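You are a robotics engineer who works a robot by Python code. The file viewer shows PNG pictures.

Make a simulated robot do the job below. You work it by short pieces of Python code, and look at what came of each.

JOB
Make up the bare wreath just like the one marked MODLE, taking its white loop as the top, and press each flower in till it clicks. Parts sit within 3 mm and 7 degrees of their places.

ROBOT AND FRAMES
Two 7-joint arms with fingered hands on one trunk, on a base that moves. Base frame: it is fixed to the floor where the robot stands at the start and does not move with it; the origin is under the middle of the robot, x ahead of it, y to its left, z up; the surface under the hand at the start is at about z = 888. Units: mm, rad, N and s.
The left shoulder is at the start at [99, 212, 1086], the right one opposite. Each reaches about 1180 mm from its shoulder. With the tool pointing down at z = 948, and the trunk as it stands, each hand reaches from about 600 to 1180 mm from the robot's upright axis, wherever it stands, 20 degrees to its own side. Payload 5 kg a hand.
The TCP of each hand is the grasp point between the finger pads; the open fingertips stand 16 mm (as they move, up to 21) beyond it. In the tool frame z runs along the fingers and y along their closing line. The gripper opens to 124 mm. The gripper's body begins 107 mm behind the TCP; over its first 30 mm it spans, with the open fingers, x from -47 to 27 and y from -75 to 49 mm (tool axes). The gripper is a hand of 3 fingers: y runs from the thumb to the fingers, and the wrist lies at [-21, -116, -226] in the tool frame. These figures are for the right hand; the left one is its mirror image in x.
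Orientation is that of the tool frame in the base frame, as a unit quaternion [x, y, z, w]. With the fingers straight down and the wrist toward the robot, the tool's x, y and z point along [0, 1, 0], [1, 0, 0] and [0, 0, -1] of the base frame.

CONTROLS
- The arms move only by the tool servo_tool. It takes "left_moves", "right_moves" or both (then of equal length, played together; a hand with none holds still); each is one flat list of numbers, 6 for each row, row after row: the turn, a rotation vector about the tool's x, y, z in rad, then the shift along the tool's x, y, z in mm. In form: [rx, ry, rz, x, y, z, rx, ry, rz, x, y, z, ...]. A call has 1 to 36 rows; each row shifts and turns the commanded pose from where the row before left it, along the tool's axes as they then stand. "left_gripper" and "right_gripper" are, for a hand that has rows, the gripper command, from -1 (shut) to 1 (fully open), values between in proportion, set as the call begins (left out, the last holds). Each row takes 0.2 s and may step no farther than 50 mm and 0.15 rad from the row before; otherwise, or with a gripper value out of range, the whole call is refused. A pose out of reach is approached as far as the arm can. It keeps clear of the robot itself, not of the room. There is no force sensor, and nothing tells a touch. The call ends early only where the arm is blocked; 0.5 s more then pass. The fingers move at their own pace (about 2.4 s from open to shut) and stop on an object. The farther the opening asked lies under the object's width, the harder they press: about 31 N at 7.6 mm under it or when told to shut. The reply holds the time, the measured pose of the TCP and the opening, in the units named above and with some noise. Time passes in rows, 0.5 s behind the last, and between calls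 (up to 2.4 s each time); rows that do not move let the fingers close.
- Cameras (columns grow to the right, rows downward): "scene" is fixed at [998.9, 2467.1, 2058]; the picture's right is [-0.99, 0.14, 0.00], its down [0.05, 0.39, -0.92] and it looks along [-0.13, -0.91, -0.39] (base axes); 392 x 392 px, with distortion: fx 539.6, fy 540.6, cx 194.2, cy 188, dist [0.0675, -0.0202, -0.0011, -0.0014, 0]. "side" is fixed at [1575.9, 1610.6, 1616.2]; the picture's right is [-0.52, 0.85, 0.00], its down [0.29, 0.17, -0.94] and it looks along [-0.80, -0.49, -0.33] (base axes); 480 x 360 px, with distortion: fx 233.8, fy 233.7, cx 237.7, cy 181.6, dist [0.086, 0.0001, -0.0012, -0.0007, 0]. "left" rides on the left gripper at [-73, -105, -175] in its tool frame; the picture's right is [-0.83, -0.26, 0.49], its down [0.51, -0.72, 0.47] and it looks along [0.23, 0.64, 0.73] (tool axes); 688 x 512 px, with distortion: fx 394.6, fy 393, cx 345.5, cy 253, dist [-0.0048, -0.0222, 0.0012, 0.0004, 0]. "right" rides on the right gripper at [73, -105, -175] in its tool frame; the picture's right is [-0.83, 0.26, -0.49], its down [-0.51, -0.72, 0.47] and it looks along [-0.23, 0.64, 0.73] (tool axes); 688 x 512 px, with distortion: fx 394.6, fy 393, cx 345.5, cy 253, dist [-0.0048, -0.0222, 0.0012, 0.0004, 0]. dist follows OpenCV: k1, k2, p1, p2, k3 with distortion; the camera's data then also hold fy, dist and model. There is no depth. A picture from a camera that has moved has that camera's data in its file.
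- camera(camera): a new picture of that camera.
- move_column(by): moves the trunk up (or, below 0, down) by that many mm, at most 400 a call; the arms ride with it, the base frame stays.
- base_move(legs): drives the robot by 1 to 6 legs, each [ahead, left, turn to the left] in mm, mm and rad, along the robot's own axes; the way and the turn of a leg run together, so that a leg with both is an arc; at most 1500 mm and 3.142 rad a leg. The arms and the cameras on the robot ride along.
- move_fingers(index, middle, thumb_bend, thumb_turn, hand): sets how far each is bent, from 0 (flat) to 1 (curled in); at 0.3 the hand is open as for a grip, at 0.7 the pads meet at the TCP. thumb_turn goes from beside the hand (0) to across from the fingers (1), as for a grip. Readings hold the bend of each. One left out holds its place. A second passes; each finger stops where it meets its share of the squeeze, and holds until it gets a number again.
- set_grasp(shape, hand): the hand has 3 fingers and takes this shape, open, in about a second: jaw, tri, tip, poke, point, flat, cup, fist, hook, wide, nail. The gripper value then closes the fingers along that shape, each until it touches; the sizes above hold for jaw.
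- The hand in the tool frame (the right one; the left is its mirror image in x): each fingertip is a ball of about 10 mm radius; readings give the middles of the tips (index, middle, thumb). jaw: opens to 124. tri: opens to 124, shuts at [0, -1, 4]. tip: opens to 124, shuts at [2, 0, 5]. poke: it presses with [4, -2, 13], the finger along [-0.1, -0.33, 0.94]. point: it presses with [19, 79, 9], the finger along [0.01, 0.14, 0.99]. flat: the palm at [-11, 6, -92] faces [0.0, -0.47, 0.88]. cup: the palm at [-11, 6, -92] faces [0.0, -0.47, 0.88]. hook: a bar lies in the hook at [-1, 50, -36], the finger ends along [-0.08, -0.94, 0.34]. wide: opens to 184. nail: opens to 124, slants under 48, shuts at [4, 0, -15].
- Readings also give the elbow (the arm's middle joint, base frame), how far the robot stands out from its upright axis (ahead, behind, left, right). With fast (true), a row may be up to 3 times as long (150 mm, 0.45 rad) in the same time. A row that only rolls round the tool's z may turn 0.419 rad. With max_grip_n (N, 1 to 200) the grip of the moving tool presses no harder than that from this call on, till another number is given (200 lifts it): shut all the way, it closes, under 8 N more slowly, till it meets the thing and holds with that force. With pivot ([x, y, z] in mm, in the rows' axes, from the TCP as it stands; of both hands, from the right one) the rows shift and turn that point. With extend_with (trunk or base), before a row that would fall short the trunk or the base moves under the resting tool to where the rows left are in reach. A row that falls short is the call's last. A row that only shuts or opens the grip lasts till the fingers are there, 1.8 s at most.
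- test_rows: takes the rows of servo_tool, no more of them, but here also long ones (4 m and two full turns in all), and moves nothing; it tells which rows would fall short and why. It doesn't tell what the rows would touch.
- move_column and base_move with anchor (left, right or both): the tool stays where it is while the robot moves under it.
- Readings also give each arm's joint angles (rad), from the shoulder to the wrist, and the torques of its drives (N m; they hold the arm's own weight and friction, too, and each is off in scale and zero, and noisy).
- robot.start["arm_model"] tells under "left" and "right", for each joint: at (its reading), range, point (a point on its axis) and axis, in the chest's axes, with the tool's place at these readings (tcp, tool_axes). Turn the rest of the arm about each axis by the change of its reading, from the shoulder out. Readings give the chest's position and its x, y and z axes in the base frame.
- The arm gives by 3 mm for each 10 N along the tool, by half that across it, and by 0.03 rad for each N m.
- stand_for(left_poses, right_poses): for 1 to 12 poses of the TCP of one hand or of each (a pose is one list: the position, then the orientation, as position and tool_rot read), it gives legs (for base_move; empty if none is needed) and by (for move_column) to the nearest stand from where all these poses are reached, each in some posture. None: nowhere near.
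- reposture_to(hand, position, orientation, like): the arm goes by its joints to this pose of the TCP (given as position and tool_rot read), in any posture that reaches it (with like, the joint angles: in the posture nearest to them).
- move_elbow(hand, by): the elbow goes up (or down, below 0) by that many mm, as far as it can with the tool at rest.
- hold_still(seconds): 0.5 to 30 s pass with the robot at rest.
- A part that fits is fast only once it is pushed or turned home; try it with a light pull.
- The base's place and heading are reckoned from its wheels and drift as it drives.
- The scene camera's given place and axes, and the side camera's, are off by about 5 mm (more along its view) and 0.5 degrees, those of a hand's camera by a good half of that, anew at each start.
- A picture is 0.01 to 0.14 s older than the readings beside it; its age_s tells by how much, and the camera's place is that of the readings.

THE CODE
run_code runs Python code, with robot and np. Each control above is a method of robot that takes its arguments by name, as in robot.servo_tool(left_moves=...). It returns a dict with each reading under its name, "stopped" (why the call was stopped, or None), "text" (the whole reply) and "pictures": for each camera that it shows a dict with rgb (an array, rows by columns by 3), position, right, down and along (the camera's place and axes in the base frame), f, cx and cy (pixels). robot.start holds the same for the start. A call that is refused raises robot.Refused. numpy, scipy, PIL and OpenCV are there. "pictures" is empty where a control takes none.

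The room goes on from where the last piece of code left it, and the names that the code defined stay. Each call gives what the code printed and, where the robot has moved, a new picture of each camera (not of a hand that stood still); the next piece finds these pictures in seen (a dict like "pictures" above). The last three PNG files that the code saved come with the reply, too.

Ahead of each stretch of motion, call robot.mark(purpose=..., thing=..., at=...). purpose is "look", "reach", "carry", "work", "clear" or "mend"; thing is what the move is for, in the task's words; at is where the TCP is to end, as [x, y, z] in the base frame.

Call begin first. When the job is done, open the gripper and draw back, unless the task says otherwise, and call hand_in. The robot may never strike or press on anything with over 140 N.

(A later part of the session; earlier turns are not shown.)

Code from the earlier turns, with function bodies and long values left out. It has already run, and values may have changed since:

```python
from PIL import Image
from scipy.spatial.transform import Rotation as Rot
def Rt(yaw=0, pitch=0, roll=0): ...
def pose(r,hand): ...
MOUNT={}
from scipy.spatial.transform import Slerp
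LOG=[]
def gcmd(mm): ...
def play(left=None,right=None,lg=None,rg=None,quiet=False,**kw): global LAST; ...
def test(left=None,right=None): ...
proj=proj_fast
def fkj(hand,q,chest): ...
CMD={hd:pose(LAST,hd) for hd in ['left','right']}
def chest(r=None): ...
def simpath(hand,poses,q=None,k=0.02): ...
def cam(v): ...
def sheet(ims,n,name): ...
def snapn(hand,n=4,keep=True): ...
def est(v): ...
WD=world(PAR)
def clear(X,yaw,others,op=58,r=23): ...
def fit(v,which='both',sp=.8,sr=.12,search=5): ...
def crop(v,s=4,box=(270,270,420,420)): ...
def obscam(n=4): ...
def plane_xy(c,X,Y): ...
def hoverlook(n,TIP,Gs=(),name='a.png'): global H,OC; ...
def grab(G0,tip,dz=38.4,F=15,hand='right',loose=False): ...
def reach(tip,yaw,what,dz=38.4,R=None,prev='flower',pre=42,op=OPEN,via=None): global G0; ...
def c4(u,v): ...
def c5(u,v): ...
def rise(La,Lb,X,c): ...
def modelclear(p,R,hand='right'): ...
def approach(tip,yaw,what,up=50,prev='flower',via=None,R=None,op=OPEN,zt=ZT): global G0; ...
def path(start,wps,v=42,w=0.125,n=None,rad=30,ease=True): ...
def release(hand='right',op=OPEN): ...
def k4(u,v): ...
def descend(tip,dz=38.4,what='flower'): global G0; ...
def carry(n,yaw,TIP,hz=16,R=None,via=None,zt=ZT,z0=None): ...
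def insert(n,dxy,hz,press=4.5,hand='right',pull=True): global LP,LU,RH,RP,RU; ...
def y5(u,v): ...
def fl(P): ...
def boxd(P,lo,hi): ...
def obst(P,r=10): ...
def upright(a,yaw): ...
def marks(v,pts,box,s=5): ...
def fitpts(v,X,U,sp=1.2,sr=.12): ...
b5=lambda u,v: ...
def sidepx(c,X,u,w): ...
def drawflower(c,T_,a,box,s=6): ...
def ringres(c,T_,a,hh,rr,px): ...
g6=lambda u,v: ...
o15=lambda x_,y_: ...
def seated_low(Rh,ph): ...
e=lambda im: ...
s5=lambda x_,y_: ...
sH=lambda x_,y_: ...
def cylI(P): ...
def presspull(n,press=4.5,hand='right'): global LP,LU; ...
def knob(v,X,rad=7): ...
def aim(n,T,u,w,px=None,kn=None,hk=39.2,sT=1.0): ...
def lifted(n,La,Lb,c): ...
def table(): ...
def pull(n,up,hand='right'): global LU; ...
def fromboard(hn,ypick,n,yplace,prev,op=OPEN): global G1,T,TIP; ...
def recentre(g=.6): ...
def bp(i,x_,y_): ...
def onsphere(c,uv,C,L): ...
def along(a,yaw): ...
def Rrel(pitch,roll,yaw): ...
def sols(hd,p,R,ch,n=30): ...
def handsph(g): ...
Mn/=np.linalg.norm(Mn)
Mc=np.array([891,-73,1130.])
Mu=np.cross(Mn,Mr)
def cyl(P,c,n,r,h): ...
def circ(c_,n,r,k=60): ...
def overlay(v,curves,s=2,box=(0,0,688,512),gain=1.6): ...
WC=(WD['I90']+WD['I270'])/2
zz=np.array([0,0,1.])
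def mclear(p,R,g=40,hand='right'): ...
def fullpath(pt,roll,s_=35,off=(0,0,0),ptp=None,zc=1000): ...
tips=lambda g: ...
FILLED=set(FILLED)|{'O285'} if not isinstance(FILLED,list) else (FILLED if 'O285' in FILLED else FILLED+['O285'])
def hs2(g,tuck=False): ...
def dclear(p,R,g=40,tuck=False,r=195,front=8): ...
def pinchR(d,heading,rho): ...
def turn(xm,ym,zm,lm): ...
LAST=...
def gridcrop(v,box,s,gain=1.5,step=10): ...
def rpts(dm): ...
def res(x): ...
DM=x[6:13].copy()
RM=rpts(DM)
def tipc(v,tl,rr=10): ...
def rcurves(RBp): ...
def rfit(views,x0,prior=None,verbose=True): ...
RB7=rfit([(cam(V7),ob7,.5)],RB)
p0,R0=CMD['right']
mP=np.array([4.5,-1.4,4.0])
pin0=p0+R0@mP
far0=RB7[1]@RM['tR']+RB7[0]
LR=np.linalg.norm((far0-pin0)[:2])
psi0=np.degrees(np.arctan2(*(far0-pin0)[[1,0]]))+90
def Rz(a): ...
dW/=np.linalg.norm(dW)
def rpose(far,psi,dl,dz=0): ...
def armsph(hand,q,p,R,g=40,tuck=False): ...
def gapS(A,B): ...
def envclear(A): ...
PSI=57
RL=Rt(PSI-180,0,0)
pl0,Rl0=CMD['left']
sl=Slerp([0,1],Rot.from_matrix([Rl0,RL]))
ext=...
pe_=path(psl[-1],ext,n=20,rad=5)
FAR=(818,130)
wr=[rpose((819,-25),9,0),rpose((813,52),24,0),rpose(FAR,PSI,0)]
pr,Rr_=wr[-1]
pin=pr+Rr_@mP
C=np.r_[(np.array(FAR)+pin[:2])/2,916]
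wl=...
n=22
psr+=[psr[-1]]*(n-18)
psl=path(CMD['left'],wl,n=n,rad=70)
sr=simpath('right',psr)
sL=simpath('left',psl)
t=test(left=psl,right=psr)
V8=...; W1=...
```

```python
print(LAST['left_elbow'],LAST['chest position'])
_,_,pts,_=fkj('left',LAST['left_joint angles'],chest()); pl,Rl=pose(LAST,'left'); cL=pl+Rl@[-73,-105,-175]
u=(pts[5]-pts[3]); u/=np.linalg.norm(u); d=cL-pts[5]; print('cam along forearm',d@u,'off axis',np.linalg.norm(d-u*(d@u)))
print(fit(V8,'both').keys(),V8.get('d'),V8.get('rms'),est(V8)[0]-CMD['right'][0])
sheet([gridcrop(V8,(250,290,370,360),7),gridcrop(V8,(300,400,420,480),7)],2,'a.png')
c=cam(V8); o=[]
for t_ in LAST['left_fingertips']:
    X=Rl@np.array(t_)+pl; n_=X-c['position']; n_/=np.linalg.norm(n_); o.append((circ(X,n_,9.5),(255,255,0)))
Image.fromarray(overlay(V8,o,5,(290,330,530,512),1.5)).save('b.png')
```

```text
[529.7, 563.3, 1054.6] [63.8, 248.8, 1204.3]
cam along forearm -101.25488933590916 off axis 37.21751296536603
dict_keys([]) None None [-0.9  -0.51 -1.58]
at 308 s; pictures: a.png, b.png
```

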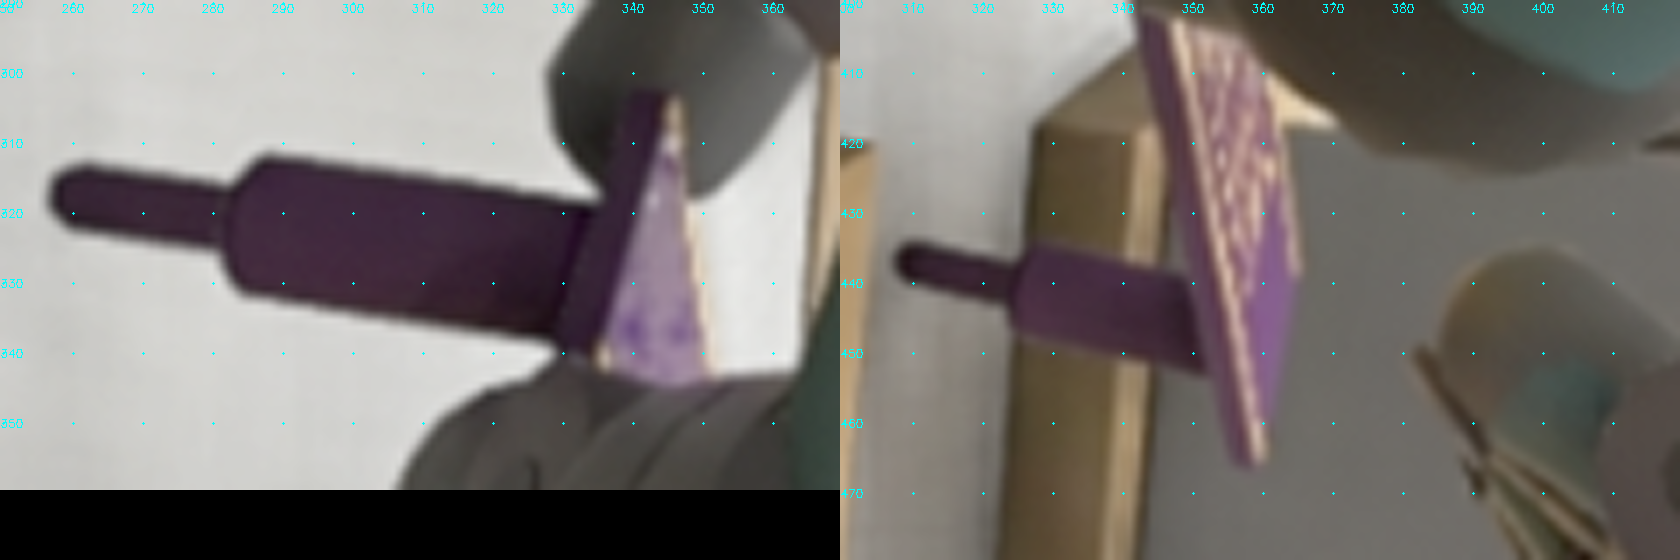

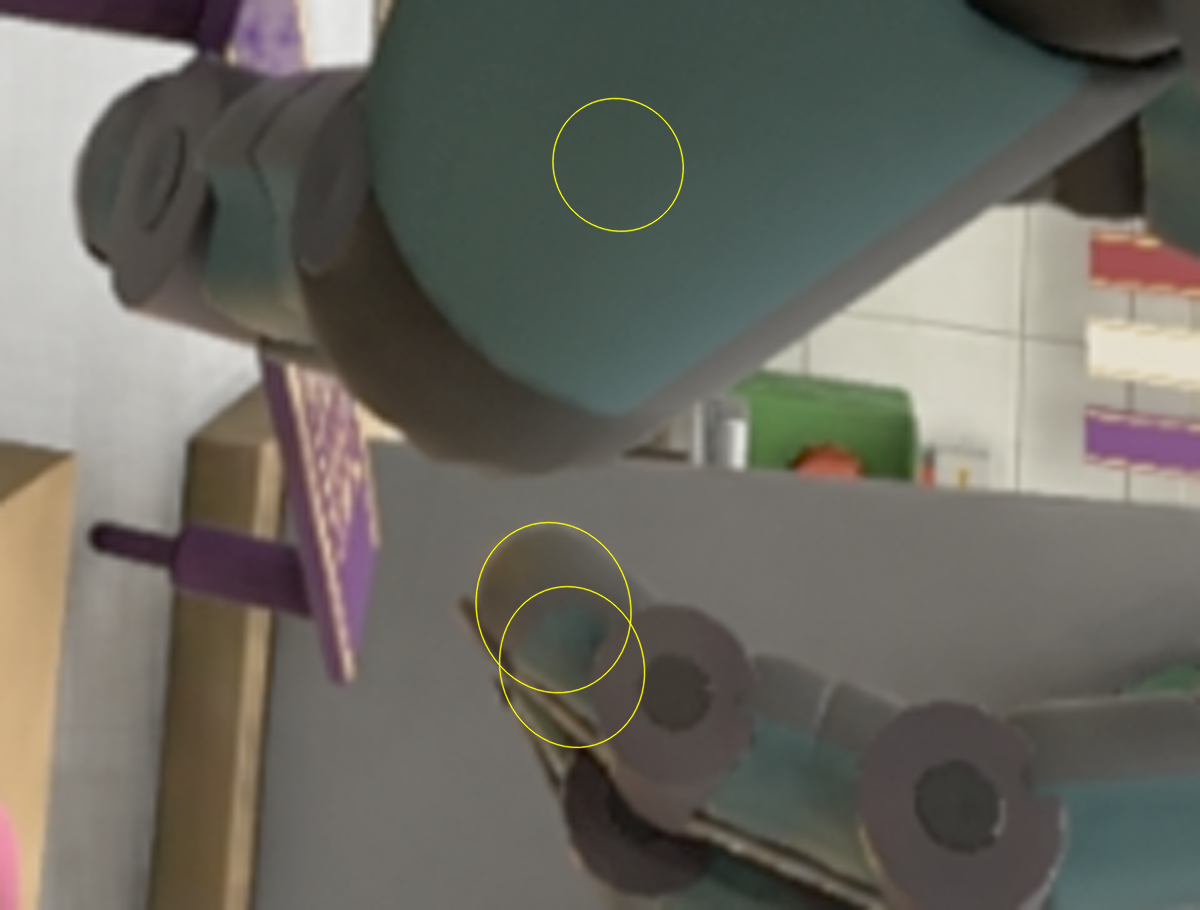

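```python
ob8=dict(fL=(346,303),nL=(335.7,339),tL=(260.7,317.5),pL=(285.5,321.4),tR=(309.8,437),pR=(326.5,441),fR=(365,439),nR=(359.5,465.8),bfL=(339.7,302.3))
pe,Re=est(V8); tr=np.array(LAST['right_fingertips'])[[0,2]]@Re.T+pe
RB8=rfit([(cam(V8),ob8,.5)],(C,Rz(PSI)),prior=lambda t,R_:np.array([((tr.mean(0)-t)@R_[:,1]-90)/1.5]))
print('right tips',(tr-RB8[0])@RB8[1])
tl=np.array(LAST['left_fingertips'])@Rl.T+pl; print('left tips',(tl-RB8[0])@RB8[1]); print('left tcp',(pl-RB8[0])@RB8[1],(CMD['left'][0]-RB8[0])@RB8[1])
Image.fromarray(overlay(V8,rcurves(RB8),5,(230,260,430,490),1.5)).save('a.png')
print([ (r_['left_position'],r_['right_position']) for r_ in LOG[-2:]], V8['position'],W1['position']-Rl@[-73,-105,-175])
```

```text
res 1.24 yaw,roll,slope [54.5  -0.24  4.73] tL [662.94 231.26 877.56] tR [812.22 124.76 862.37] centre [740.66 175.57 917.33]
right tips [[ 19.48  89.67  -3.12]
 [-19.89  89.59  -2.51]]
left tips [[-28.16   9.61  35.77]
 [-27.34 -14.24  38.39]
 [ 37.17   3.31  36.58]]
left tcp [ 3.71  2.41 40.7 ] [ 4.1   3.27 43.54]
[([702.5, 744.9, 912.0], [803.3, 81.6, 928.6]), ([743.5, 177.9, 958.1], [668.0, 228.3, 926.8])] [458.7 238.  983.6] [742.3  178.41 958.82]
at 308 s; pictures: a.png
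```

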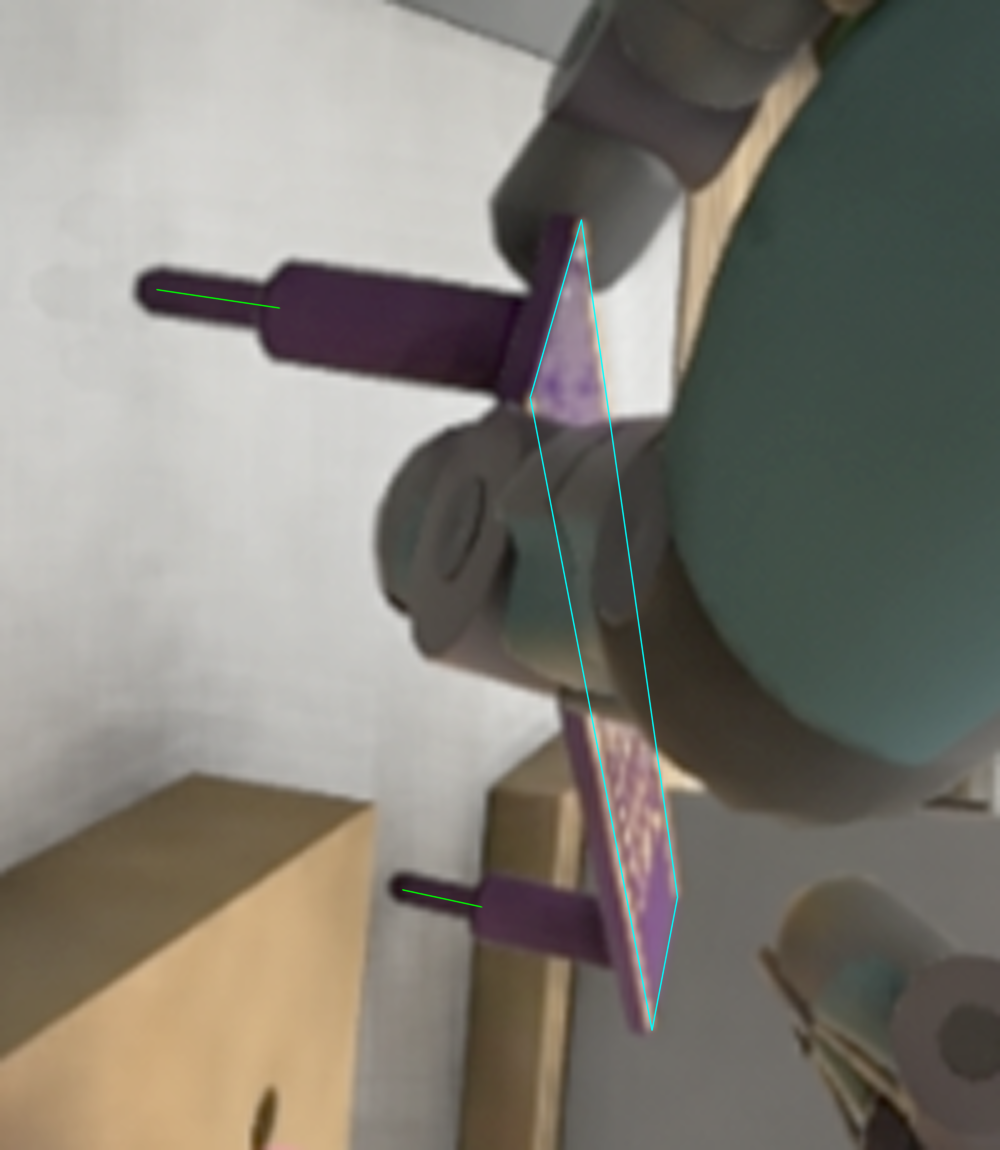

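```python
pa=(pl+W1['position']-Rl@[-73,-105,-175])/2; CMD['left']=(.8*pa+.2*CMD['left'][0],Slerp([0,1],Rot.from_matrix([CMD['left'][1],Rl]))(.6).as_matrix())
TR=np.array([[0,-1,0],[-1,0,0],[0,0,-1.]])
RLg=RB8[1]@TR; pg=RB8[0]+RB8[1]@[-.7,0,2.0]
ps=path(CMD['left'],[(pg+RB8[1]@[0,0,20],RLg),(pg,RLg)],v=10,w=.05,rad=8)
t=test(left=ps); print(len(ps),t[:100])
if 'every row' in t:
    robot.mark(purpose='reach',thing='SOUVENIR ribbon',at=pg.tolist())
    r=play(left=ps); print(r['left_fingertips'],r['left_elbow'])
    V9=snapn('right',4); W2=snapn('left',4); V9['fit']=cam(V8)
    pl,Rl=pose(LAST,'left'); tl=np.array(LAST['left_fingertips'])@Rl.T+pl; print((tl-RB8[0])@RB8[1])
    c=cam(V8); o=[]
    for X in tl:
        n_=X-c['position']; n_/=np.linalg.norm(n_); o.append((circ(X,n_,9.5),(255,255,0)))
    Image.fromarray(overlay(V9,o+rcurves(RB8),5,(230,280,450,500),1.5)).save('a.png')
```

```text
6 every row is in reach
left fingertips at the last pose, as now bent (base frame): [[714.0, 153.0, 91
left pos [739.4 174.7 918.7] err [-0.98 -0.2  -0.62] roterr [-0.04  0.05  0.21] gap 42.5 q [1.74, 0.24, -1.03, 1.24, 1.72, -1.72, -1.18]
t 310.0 stopped None
[[-8.9, 31.5, 4.5], [15.1, 31.7, 3.7], [0.2, -33.5, 3.9]] [526.5, 544.9, 1040.7]
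[[-32.98   9.42  -3.12]
 [-33.09 -14.58  -2.33]
 [ 32.06   0.55  -2.61]]
at 310 s; pictures: scene, left, side, a.png
```

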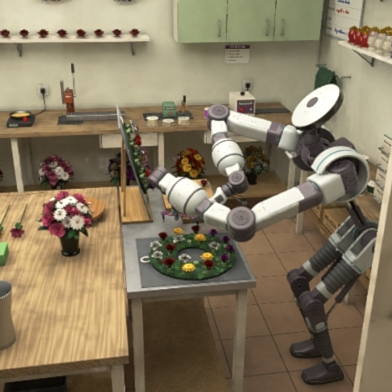

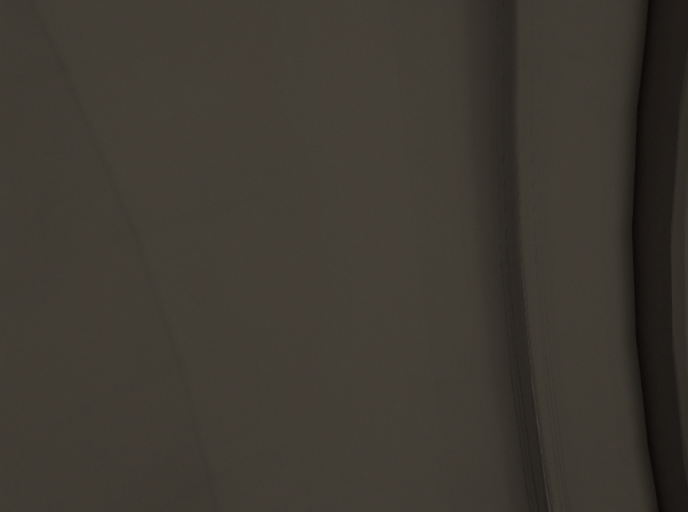

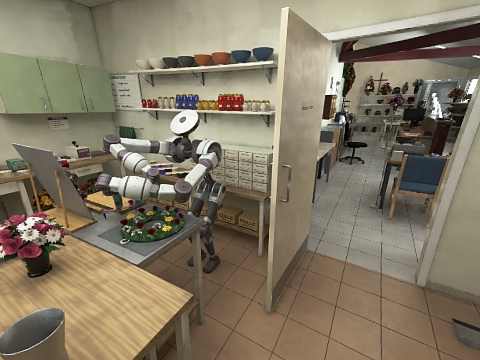

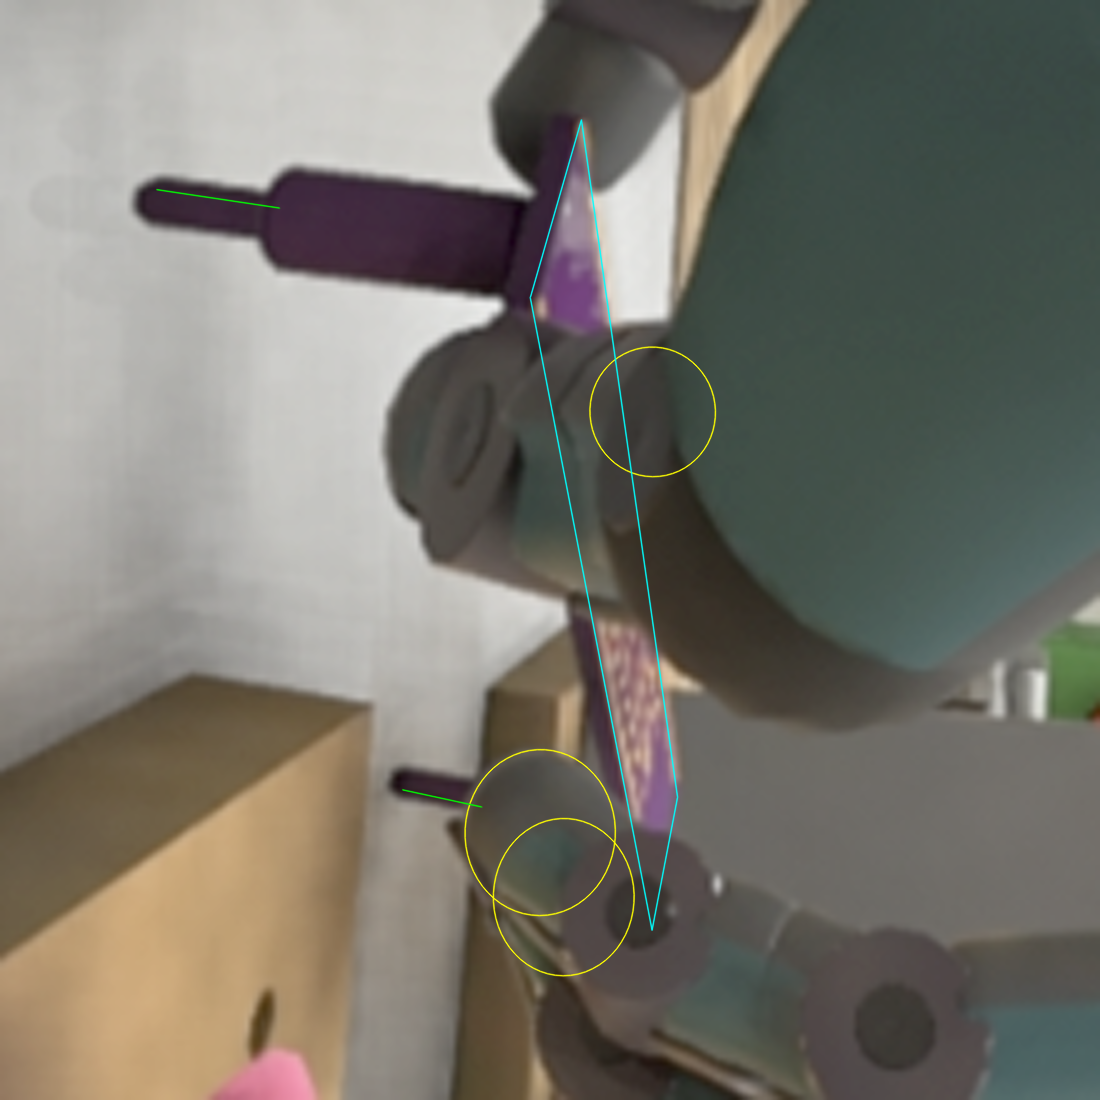

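```python
robot.mark(purpose='reach',thing='SOUVENIR ribbon',at=CMD['left'][0].tolist())
r=play(left=[CMD['left']],lg=-1,max_grip_n=25); print(r['left_fingertips'],r['left_bend'],r['right_fingertips'],r['right_finger_gap'])
V10=snapn('right',4); V10['fit']=cam(V8)
pl,Rl=pose(LAST,'left'); tl=np.array(LAST['left_fingertips'])@Rl.T+pl; print((tl-RB8[0])@RB8[1])
o=[]
for X in tl:
    n_=X-c['position']; n_/=np.linalg.norm(n_); o.append((circ(X,n_,9.5),(255,255,0)))
Image.fromarray(overlay(V10,o+rcurves(RB8),5,(230,280,450,500),1.5)).save('a.png')
```

```text
left pos [738.8 173.9 918.8] err [-1.58 -1.   -0.52] roterr [-0.04  0.05  0.21] gap 21.2 q [1.73, 0.24, -1.03, 1.25, 1.72, -1.72, -1.18]
t 311.7 stopped None
[[-9.6, 16.5, 5.4], [15.2, 17.1, 5.7], [0.1, -25.9, 2.7]] [0.66, 0.66, 0.6, 1.0] [[5.6, 18.6, 4.9], [-12.9, -1.7, -70.9], [2.2, -21.2, 2.9]] 21.8
[[-18.98  10.21  -3.94]
 [-19.49 -14.6   -4.25]
 [ 23.46   0.65  -1.3 ]]
at 312 s; pictures: scene, left, side, a.png
```

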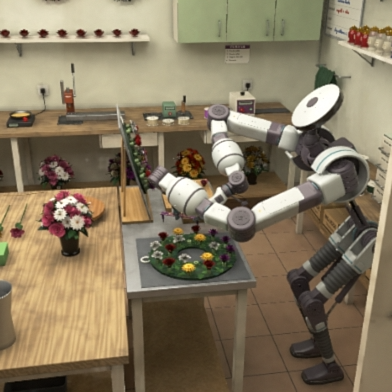

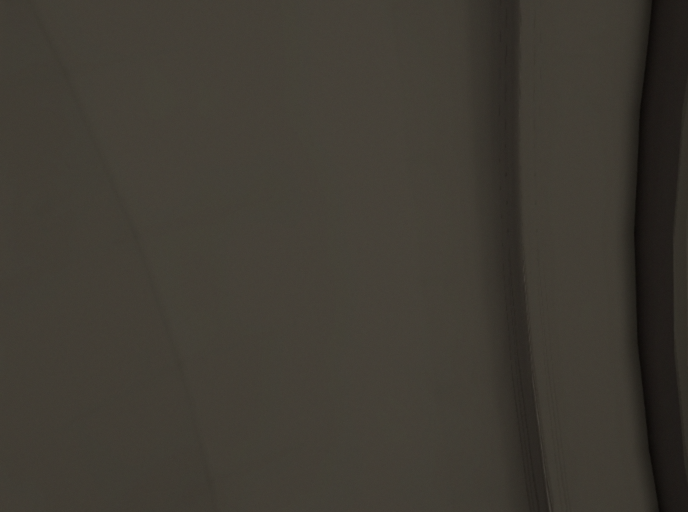

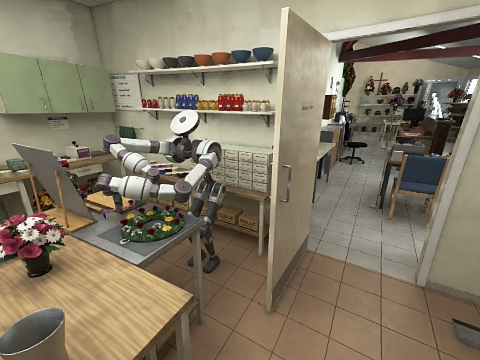

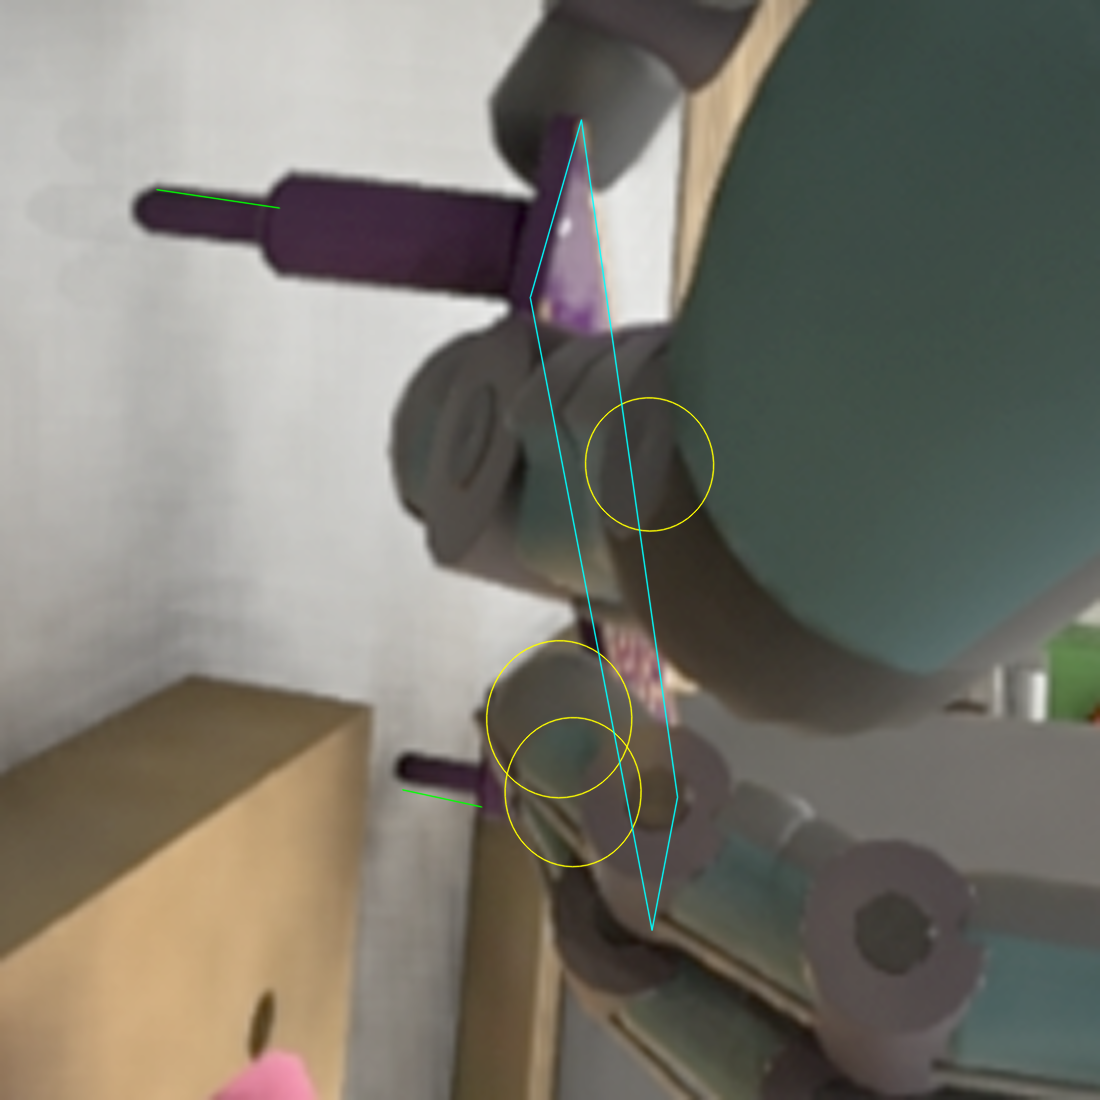

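```python
def camat(hand,p,R):
    t,Rm=MOUNT[hand]; Rc=R@Rm; c=dict(V8 if hand=='right' else W1); c.pop('fit',None)
    c.update(position=p+R@t,right=Rc[:,0],down=Rc[:,1],along=Rc[:,2]); return c
c_=camat('right',*pose(LAST,'right')); print(c_['position'],c_['along'],V8['position'],V8['along'])
pF=np.r_[WC[:2]+[4.5,0],927]; RF=Rt(1)
qL=simpath('left',path(CMD['left'],[(np.array([740,330,1000.]),Rt(-65)),(pF,RF)],n=25))[-1][1]
AL=armsph('left',qL,pF,RF,22)
def vis(cp,X,own):
    t=np.linspace(.02,.93,120)[:,None]; P=X+t*(cp-X); m=99
    for k in FILLED: m=min(m,cyl(P,WD[k]+[0,0,31],zz,24,31).min())
    m=min(m,(np.linalg.norm(P[:,None]-AL[None,:,:3],axis=2)-AL[None,:,3]).min())
    m=min(m,(np.linalg.norm(P[:,None]-own[None,:,:3],axis=2)-own[None,:,3]).min()); return m
out=[]
for x_ in (540,570,600,630):
 for y_ in (170,200,230,260):
  for z_ in (965,1000):
   for yw,ln in ((57,30),(57,15),(57,0),(45,15),(45,0),(65,20)):
    R=Rt(yw,0,-ln); p=np.array([x_,y_,z_],float); c_=camat('right',p,R); S=hs2(50,True)[:-8]; own=np.c_[S[:,:3]@R.T+p,S[:,3]]
    uv=proj(c_,np.array([WD['I90'],WD['I270']])); ins=min(uv[:,0].min(),688-uv[:,0].max(),uv[:,1].min(),512-uv[:,1].max())
    if ins<25: continue
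    v1=vis(c_['position'],WD['I90']+[0,0,3],own); v2=vis(c_['position'],WD['I270']+[0,0,3],own)
    out.append((round(min(v1,v2),1),round(v1,1),round(v2,1),(x_,y_,z_,yw,ln),uv.round().tolist(),round(gapS(AL,own))))
out.sort(key=lambda t:-t[0])
for o_ in out[:14]: print(o_)
```

```text
[458.55 239.41 981.19] [ 0.95  0.15 -0.27] [458.7 238.  983.6] [ 0.95  0.15 -0.27]
(np.float64(10.7), np.float64(12.6), np.float64(10.7), (630, 200, 1000, 57, 15), [[312.0, 171.0], [291.0, 35.0]], 107)
(np.float64(10.5), np.float64(11.8), np.float64(10.5), (600, 200, 965, 45, 0), [[332.0, 152.0], [266.0, 25.0]], 127)
(np.float64(10.5), np.float64(13.5), np.float64(10.5), (600, 200, 1000, 45, 0), [[316.0, 173.0], [256.0, 51.0]], 122)
(np.float64(10.0), np.float64(10.4), np.float64(10.0), (630, 260, 965, 45, 0), [[331.0, 203.0], [260.0, 58.0]], 70)
(np.float64(10.0), np.float64(10.9), np.float64(10.0), (630, 260, 1000, 45, 0), [[315.0, 223.0], [250.0, 84.0]], 64)
(np.float64(9.9), np.float64(11.9), np.float64(9.9), (570, 170, 1000, 45, 0), [[328.0, 151.0], [270.0, 38.0]], 154)
(np.float64(9.8), np.float64(9.8), np.float64(11.0), (630, 200, 1000, 65, 20), [[326.0, 183.0], [324.0, 56.0]], 107)
(np.float64(9.8), np.float64(12.3), np.float64(9.8), (630, 230, 1000, 65, 20), [[326.0, 208.0], [324.0, 73.0]], 78)
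(np.float64(9.7), np.float64(9.7), np.float64(10.2), (570, 170, 1000, 57, 0), [[368.0, 176.0], [332.0, 69.0]], 153)
(np.float64(9.5), np.float64(11.4), np.float64(9.5), (630, 230, 965, 57, 15), [[340.0, 181.0], [313.0, 34.0]], 84)
(np.float64(9.5), np.float64(11.4), np.float64(9.5), (630, 230, 1000, 57, 15), [[316.0, 197.0], [294.0, 55.0]], 77)
(np.float64(9.3), np.float64(9.3), np.float64(10.1), (600, 170, 1000, 57, 15), [[330.0, 155.0], [308.0, 29.0]], 140)
(np.float64(9.3), np.float64(11.1), np.float64(9.3), (600, 230, 965, 45, 0), [[344.0, 176.0], [276.0, 43.0]], 97)
(np.float64(9.3), np.float64(11.2), np.float64(9.3), (600, 230, 1000, 45, 0), [[327.0, 196.0], [265.0, 69.0]], 92)
at 312 s; pictures: none, as the robot has not moved
```

```python
ob10=dict(fL=(346,303.5),nL=(338.5,340),tL=(260.5,321.5),pL=(285.5,324.5),tR=(311,433.5))
V10c=cam(V8); RB10=rfit([(V10c,ob10,.5)],RB8,prior=lambda t,R_:np.array([((tr.mean(0)-t)@R_[:,1]-90)/1.]))
pl,Rl=CMD['left']; IH=(Rl.T@(RB10[0]-pl),Rl.T@RB10[1]); print('in hand',IH[0],np.degrees(Rot.from_matrix(IH[1]@TR).as_rotvec()))
dS=WD['I270']-WD['I90']; YW=np.degrees(np.arctan2(-dS[0],dS[1])); print('wreath yaw',YW,np.linalg.norm(dS))
def lhand(centre,Rrib):
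    R=Rrib@IH[1].T; return np.array(centre)-R@IH[0],R
RW=Rz(YW+180); SEAT=WC+[0,0,DM[5]]
hov=lhand(SEAT+[0,0,32],RW); print(hov[0])
p0,R0=CMD['right']; axo=RB8[1][:,1]; rest=(np.array([575,180,992.]),Rt(48,0,-6))
psr=path(CMD['right'],[(p0+axo*30+[0,0,18],R0),rest],n=13,rad=20)
a=(pl+[2,0,22],Rl); sl=Slerp([0,1],Rot.from_matrix([Rl,hov[1]]))
psl=[CMD['left']]*2+path(CMD['left'],[a],n=2,ease=False)+path(a,[(np.array([752,185,1000.]),Rl),(np.array([750,340,1005.]),sl(.52).as_matrix()),(np.r_[hov[0][:2],1002],hov[1]),hov],v=40,w=.12,rad=25)
n=len(psl); psr+=[psr[-1]]*(n-len(psr)); print(n)
def ribsph(p,R):
    P=np.array([(sx,y_,-2,3) for y_ in np.linspace(-99,99,21) for sx in (-10,10)]+[(0,sy*92,-z_,6 if z_<34 else 3) for sy in (-1,1) for z_ in (10,20,30,40,47.5)],float)
    return np.c_[(P[:,:3]@IH[1].T+IH[0])@R.T+p,P[:,3]]
sr=simpath('right',psr); sL=simpath('left',psl)
for i in range(n):
    A=armsph('left',sL[i][1],*psl[i],22); B=armsph('right',sr[i][1],*psr[i],50,True); Rb=ribsph(*psl[i])
    fl=min((cyl(Rb[:,:3],WD[k]+[0,0,35],zz,25,40)-Rb[:,3]).min() for k in FILLED)
    print(i,psl[i][0].round(),'arms',round(gapS(A,B)),'rib-right',round(gapS(Rb,B)),'rib-flowers',round(fl),'pink',round(gapS(B,np.array([[625,132,910,28.]]))),min(envclear(A).values()),min(envclear(B).values()))
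print(test(left=psl,right=psr)[:200])
```

```text
res 0.73 yaw,roll,slope [56.44  3.18  5.01] tL [661.56 228.93 878.33] tR [814.29 127.59 862.27] centre [742.83 178.17 917.57]
in hand [ 0.24 -4.08  1.75] [-3.58 -0.22 -1.94]
wreath yaw 0.9282147987164513 183.97845805139067
[726.73 478.75 957.87]
26
0 [740. 175. 919.] arms 63 rib-right 13 rib-flowers 57 pink 39 17 13
1 [740. 175. 919.] arms 64 rib-right 21 rib-flowers 57 pink 47 17 20
2 [741. 175. 930.] arms 73 rib-right 19 rib-flowers 57 pink 47 28 30
3 [742. 175. 941.] arms 85 rib-right 17 rib-flowers 59 pink 45 39 41
4 [746. 179. 962.] arms 96 rib-right 22 rib-flowers 63 pink 44 60 50
5 [751. 188. 992.] arms 96 rib-right 19 rib-flowers 62 pink 45 82 60
6 [ 752.  205. 1000.] arms 91 rib-right 16 rib-flowers 61 pink 47 89 69
7 [ 752.  222. 1001.] arms 87 rib-right 22 rib-flowers 56 pink 50 78 79
8 [ 751.  239. 1002.] arms 89 rib-right 29 rib-flowers 53 pink 54 69 78
9 [ 751.  255. 1002.] arms 94 rib-right 35 rib-flowers 50 pink 60 64 82
10 [ 751.  271. 1003.] arms 104 rib-right 44 rib-flowers 47 pink 65 63 86
11 [ 751.  287. 1003.] arms 112 rib-right 54 rib-flowers 41 pink 70 63 89
12 [ 750.  303. 1004.] arms 123 rib-right 62 rib-flowers 22 pink 72 60 91
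13 [ 750.  319. 1004.] arms 133 rib-right 68 rib-flowers 20 pink 72 60 91
14 [ 749.  335. 1005.] arms 144 rib-right 75 rib-flowers 20 pink 72 60 91
15 [ 748.  351. 1005.] arms 156 rib-right 83 rib-flowers 28 pink 72 60 91
16 [ 746.  367. 1004.] arms 159 rib-right 92 rib-flowers 30 pink 72 60 91
17 [ 743.  382. 1004.] arms 159 rib-right 101 rib-flowers 23 pink 72 59 91
18 [ 740.  398. 1004.] arms 159 rib-right 110 rib-flowers 23 pink 72 59 91
19 [ 738.  414. 1003.] arms 159 rib-right 121 rib-flowers 27 pink 72 59 91
20 [ 735.  429. 1003.] arms 159 rib-right 133 rib-flowers 26 pink 72 59 91
21 [ 732.  445. 1003.] arms 160 rib-right 146 rib-flowers 24 pink 72 59 91
22 [ 729.  463. 1002.] arms 164 rib-right 162 rib-flowers 24 pink 72 57 91
23 [727. 476. 993.] arms 161 rib-right 178 rib-flowers 24 pink 72 49 91
24 [727. 479. 970.] arms 154 rib-right 187 rib-flowers 20 pink 72 26 91
25 [727. 479. 958.] arms 151 rib-right 190 rib-flowers 17 pink 72 14 91
every row is in reach
left fingertips at the last pose, as now bent (base frame): [[743.0, 468.0, 951.0], [744.0, 492.0, 951.0], [701.0, 478.0, 955.0]]
right fingertips at the last pose, as now bent (
at 312 s; pictures: scene, side
```

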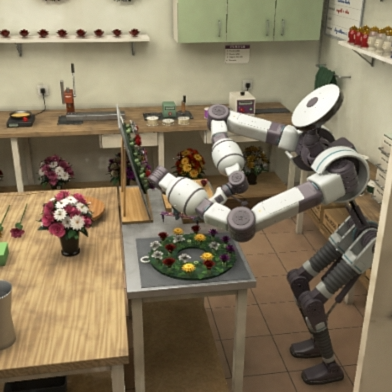

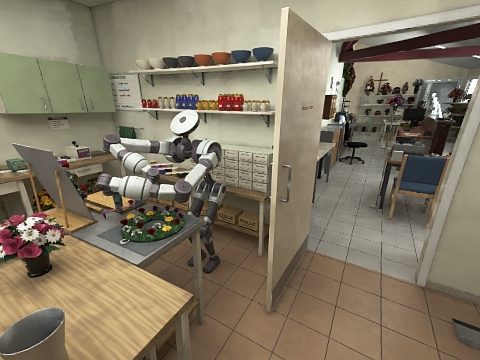

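```python
robot.mark(purpose='clear',thing='SOUVENIR ribbon',at=rest[0].tolist())
r=play(right=[CMD['right']],rg=gcmd(52)); print(r['left_finger_gap'],r['left_fingertips'],r['right_fingertips'])
V11=snapn('right',3)
if r['left_finger_gap']>19 and not r['stopped']:
    robot.mark(purpose='carry',thing='SOUVENIR ribbon',at=hov[0].tolist())
    r=play(left=psl,right=psr); print(r['left_fingertips'])
    V12=snapn('right',5); W3=snapn('left',5)
    sheet([gridcrop(V11,(230,260,430,490),3),gridcrop(V12,(200,0,440,230),3)],2,'a.png')
    Image.fromarray(gridcrop(W3,(200,200,560,480),3.5,step=20)).save('b.png')
```

```text
right pos [668.1 228.3 927. ] err [-0.88  0.2  -2.49] roterr [-0.14 -0.13 -0.21] gap 51.6 q [2.35, 0.55, -2.11, 2.31, -2.8, 1.32, -2.26]
t 313.3 stopped None
17.6 [[-7.5, 15.6, 4.8], [15.2, 15.1, 3.6], [0.5, -25.7, 4.1]] [[1.0, 35.2, 4.7], [-13.3, -3.3, -57.1], [0.6, -36.6, 3.0]]
at 313 s; pictures: scene, right, left, side
```

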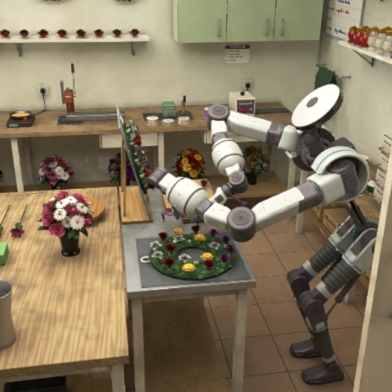

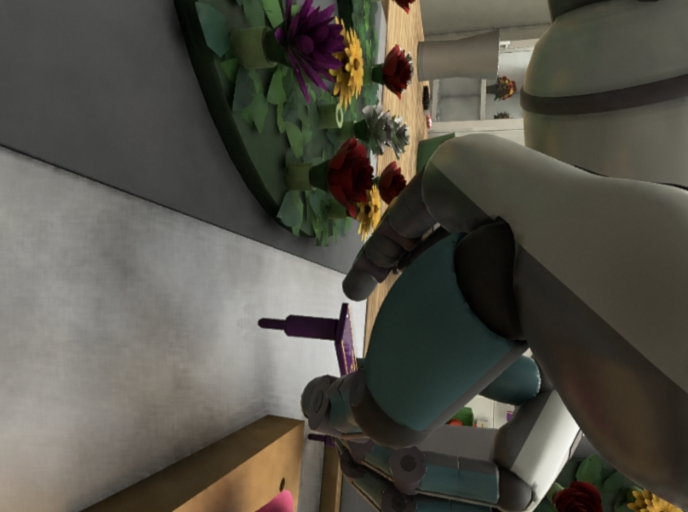

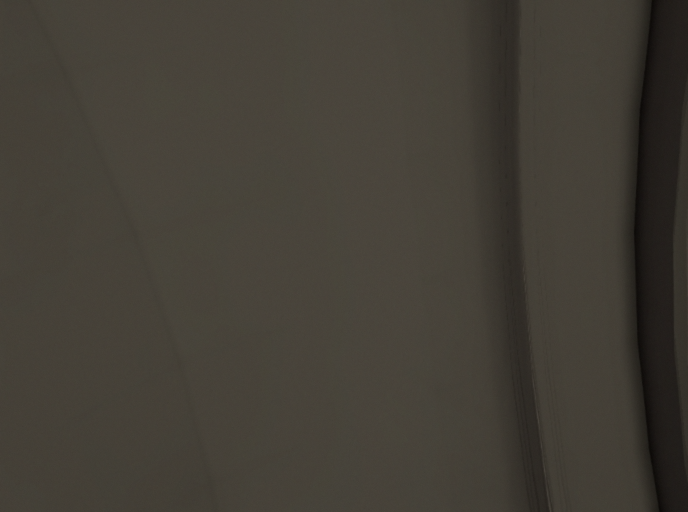

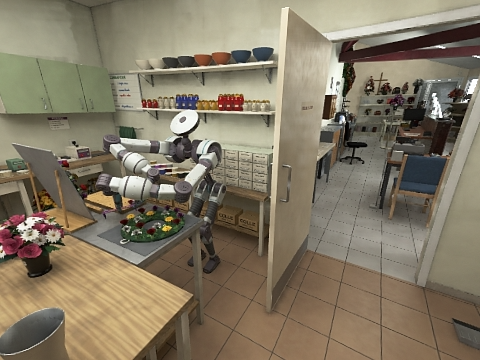

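```python
V11b=snapn('right',5)
sheet([gridcrop(V10,(245,290,395,480),5),gridcrop(V11b,(245,290,395,480),5)],2,'a.png')
print(seen['right'].get('age_s'),np.abs(V11b['rgb'][300:370,255:360].astype(int)-V11['rgb'][300:370,255:360]).mean())
```

```text
0.121 7.191700680272109
at 313 s; pictures: a.png
```

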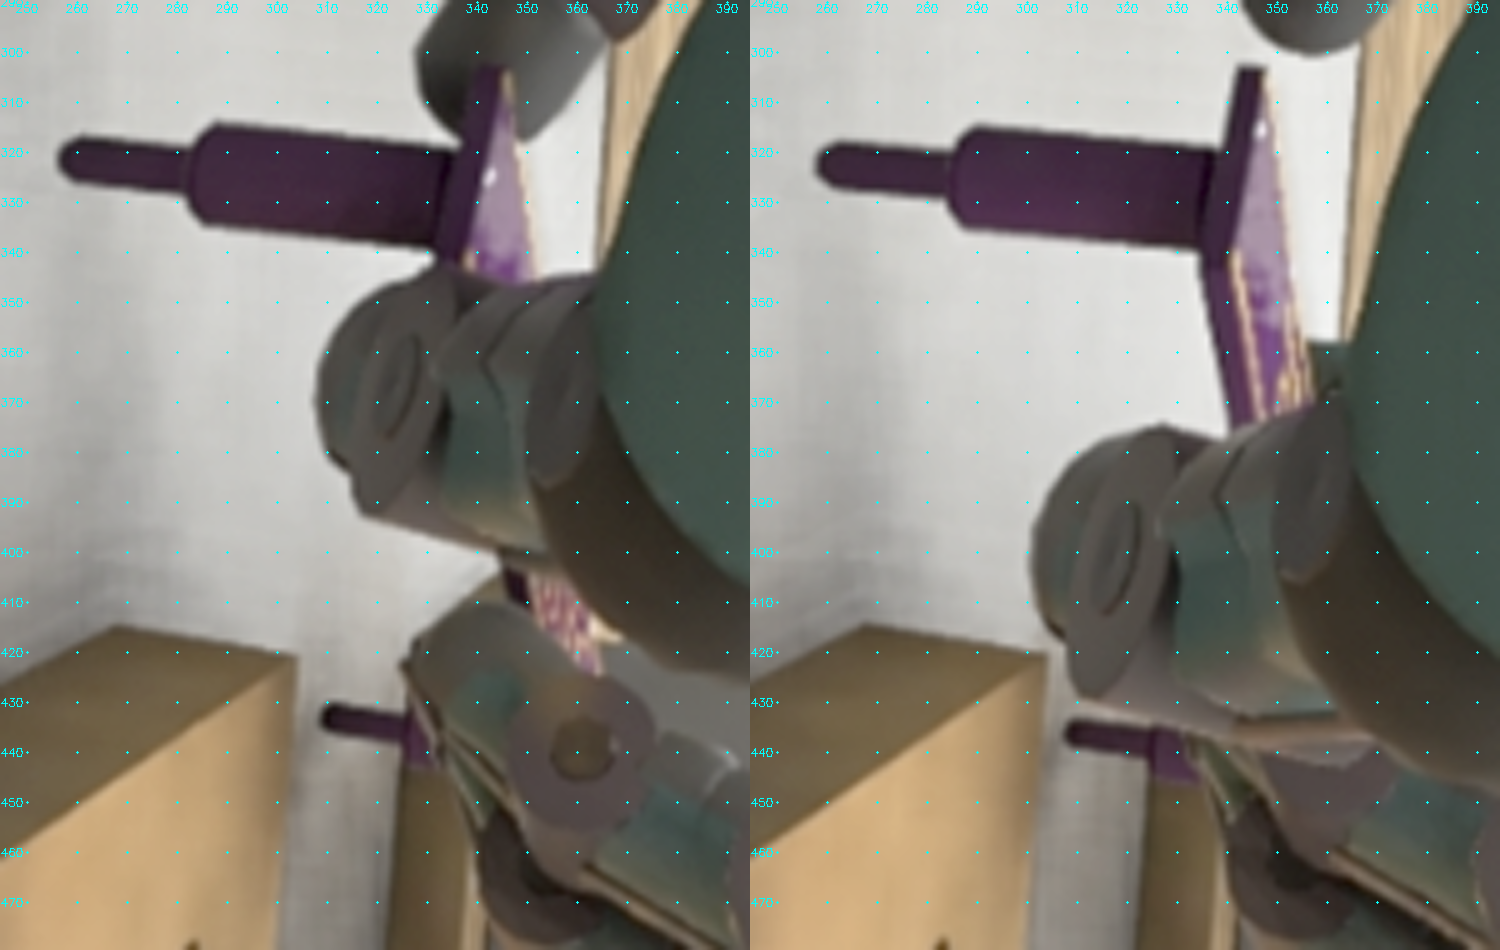

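```python
robot.mark(purpose='carry',thing='SOUVENIR ribbon',at=hov[0].tolist())
r=play(left=psl,right=psr); print(r['left_fingertips'])
V12=snapn('right',5); W3=snapn('left',5)
Image.fromarray(gridcrop(V12,(200,0,440,230),5)).save('a.png')
Image.fromarray(gridcrop(W3,(200,200,560,480),3.5,step=20)).save('b.png')
```

```text
left pos [726.7 478.  957.2] err [-0.03 -0.75 -0.67] roterr [ 0.04 -0.1  -0.12] gap 0.0 q [1.61, 0.94, -0.95, 2.03, 0.93, -1.52, 0.89]
right pos [575.1 180.4 990.2] err [ 0.1  0.4 -1.8] roterr [ 0.11 -0.31 -0.22] gap 51.4 q [2.48, 0.92, -1.92, 2.36, -1.95, 0.92, -2.41]
t 319.0 stopped None
[[-4.3, 7.0, 3.9], [16.0, 2.3, 3.2], [1.7, -6.5, 1.1]]
at 319 s; pictures: scene, right, left, side, a.png, b.png
```

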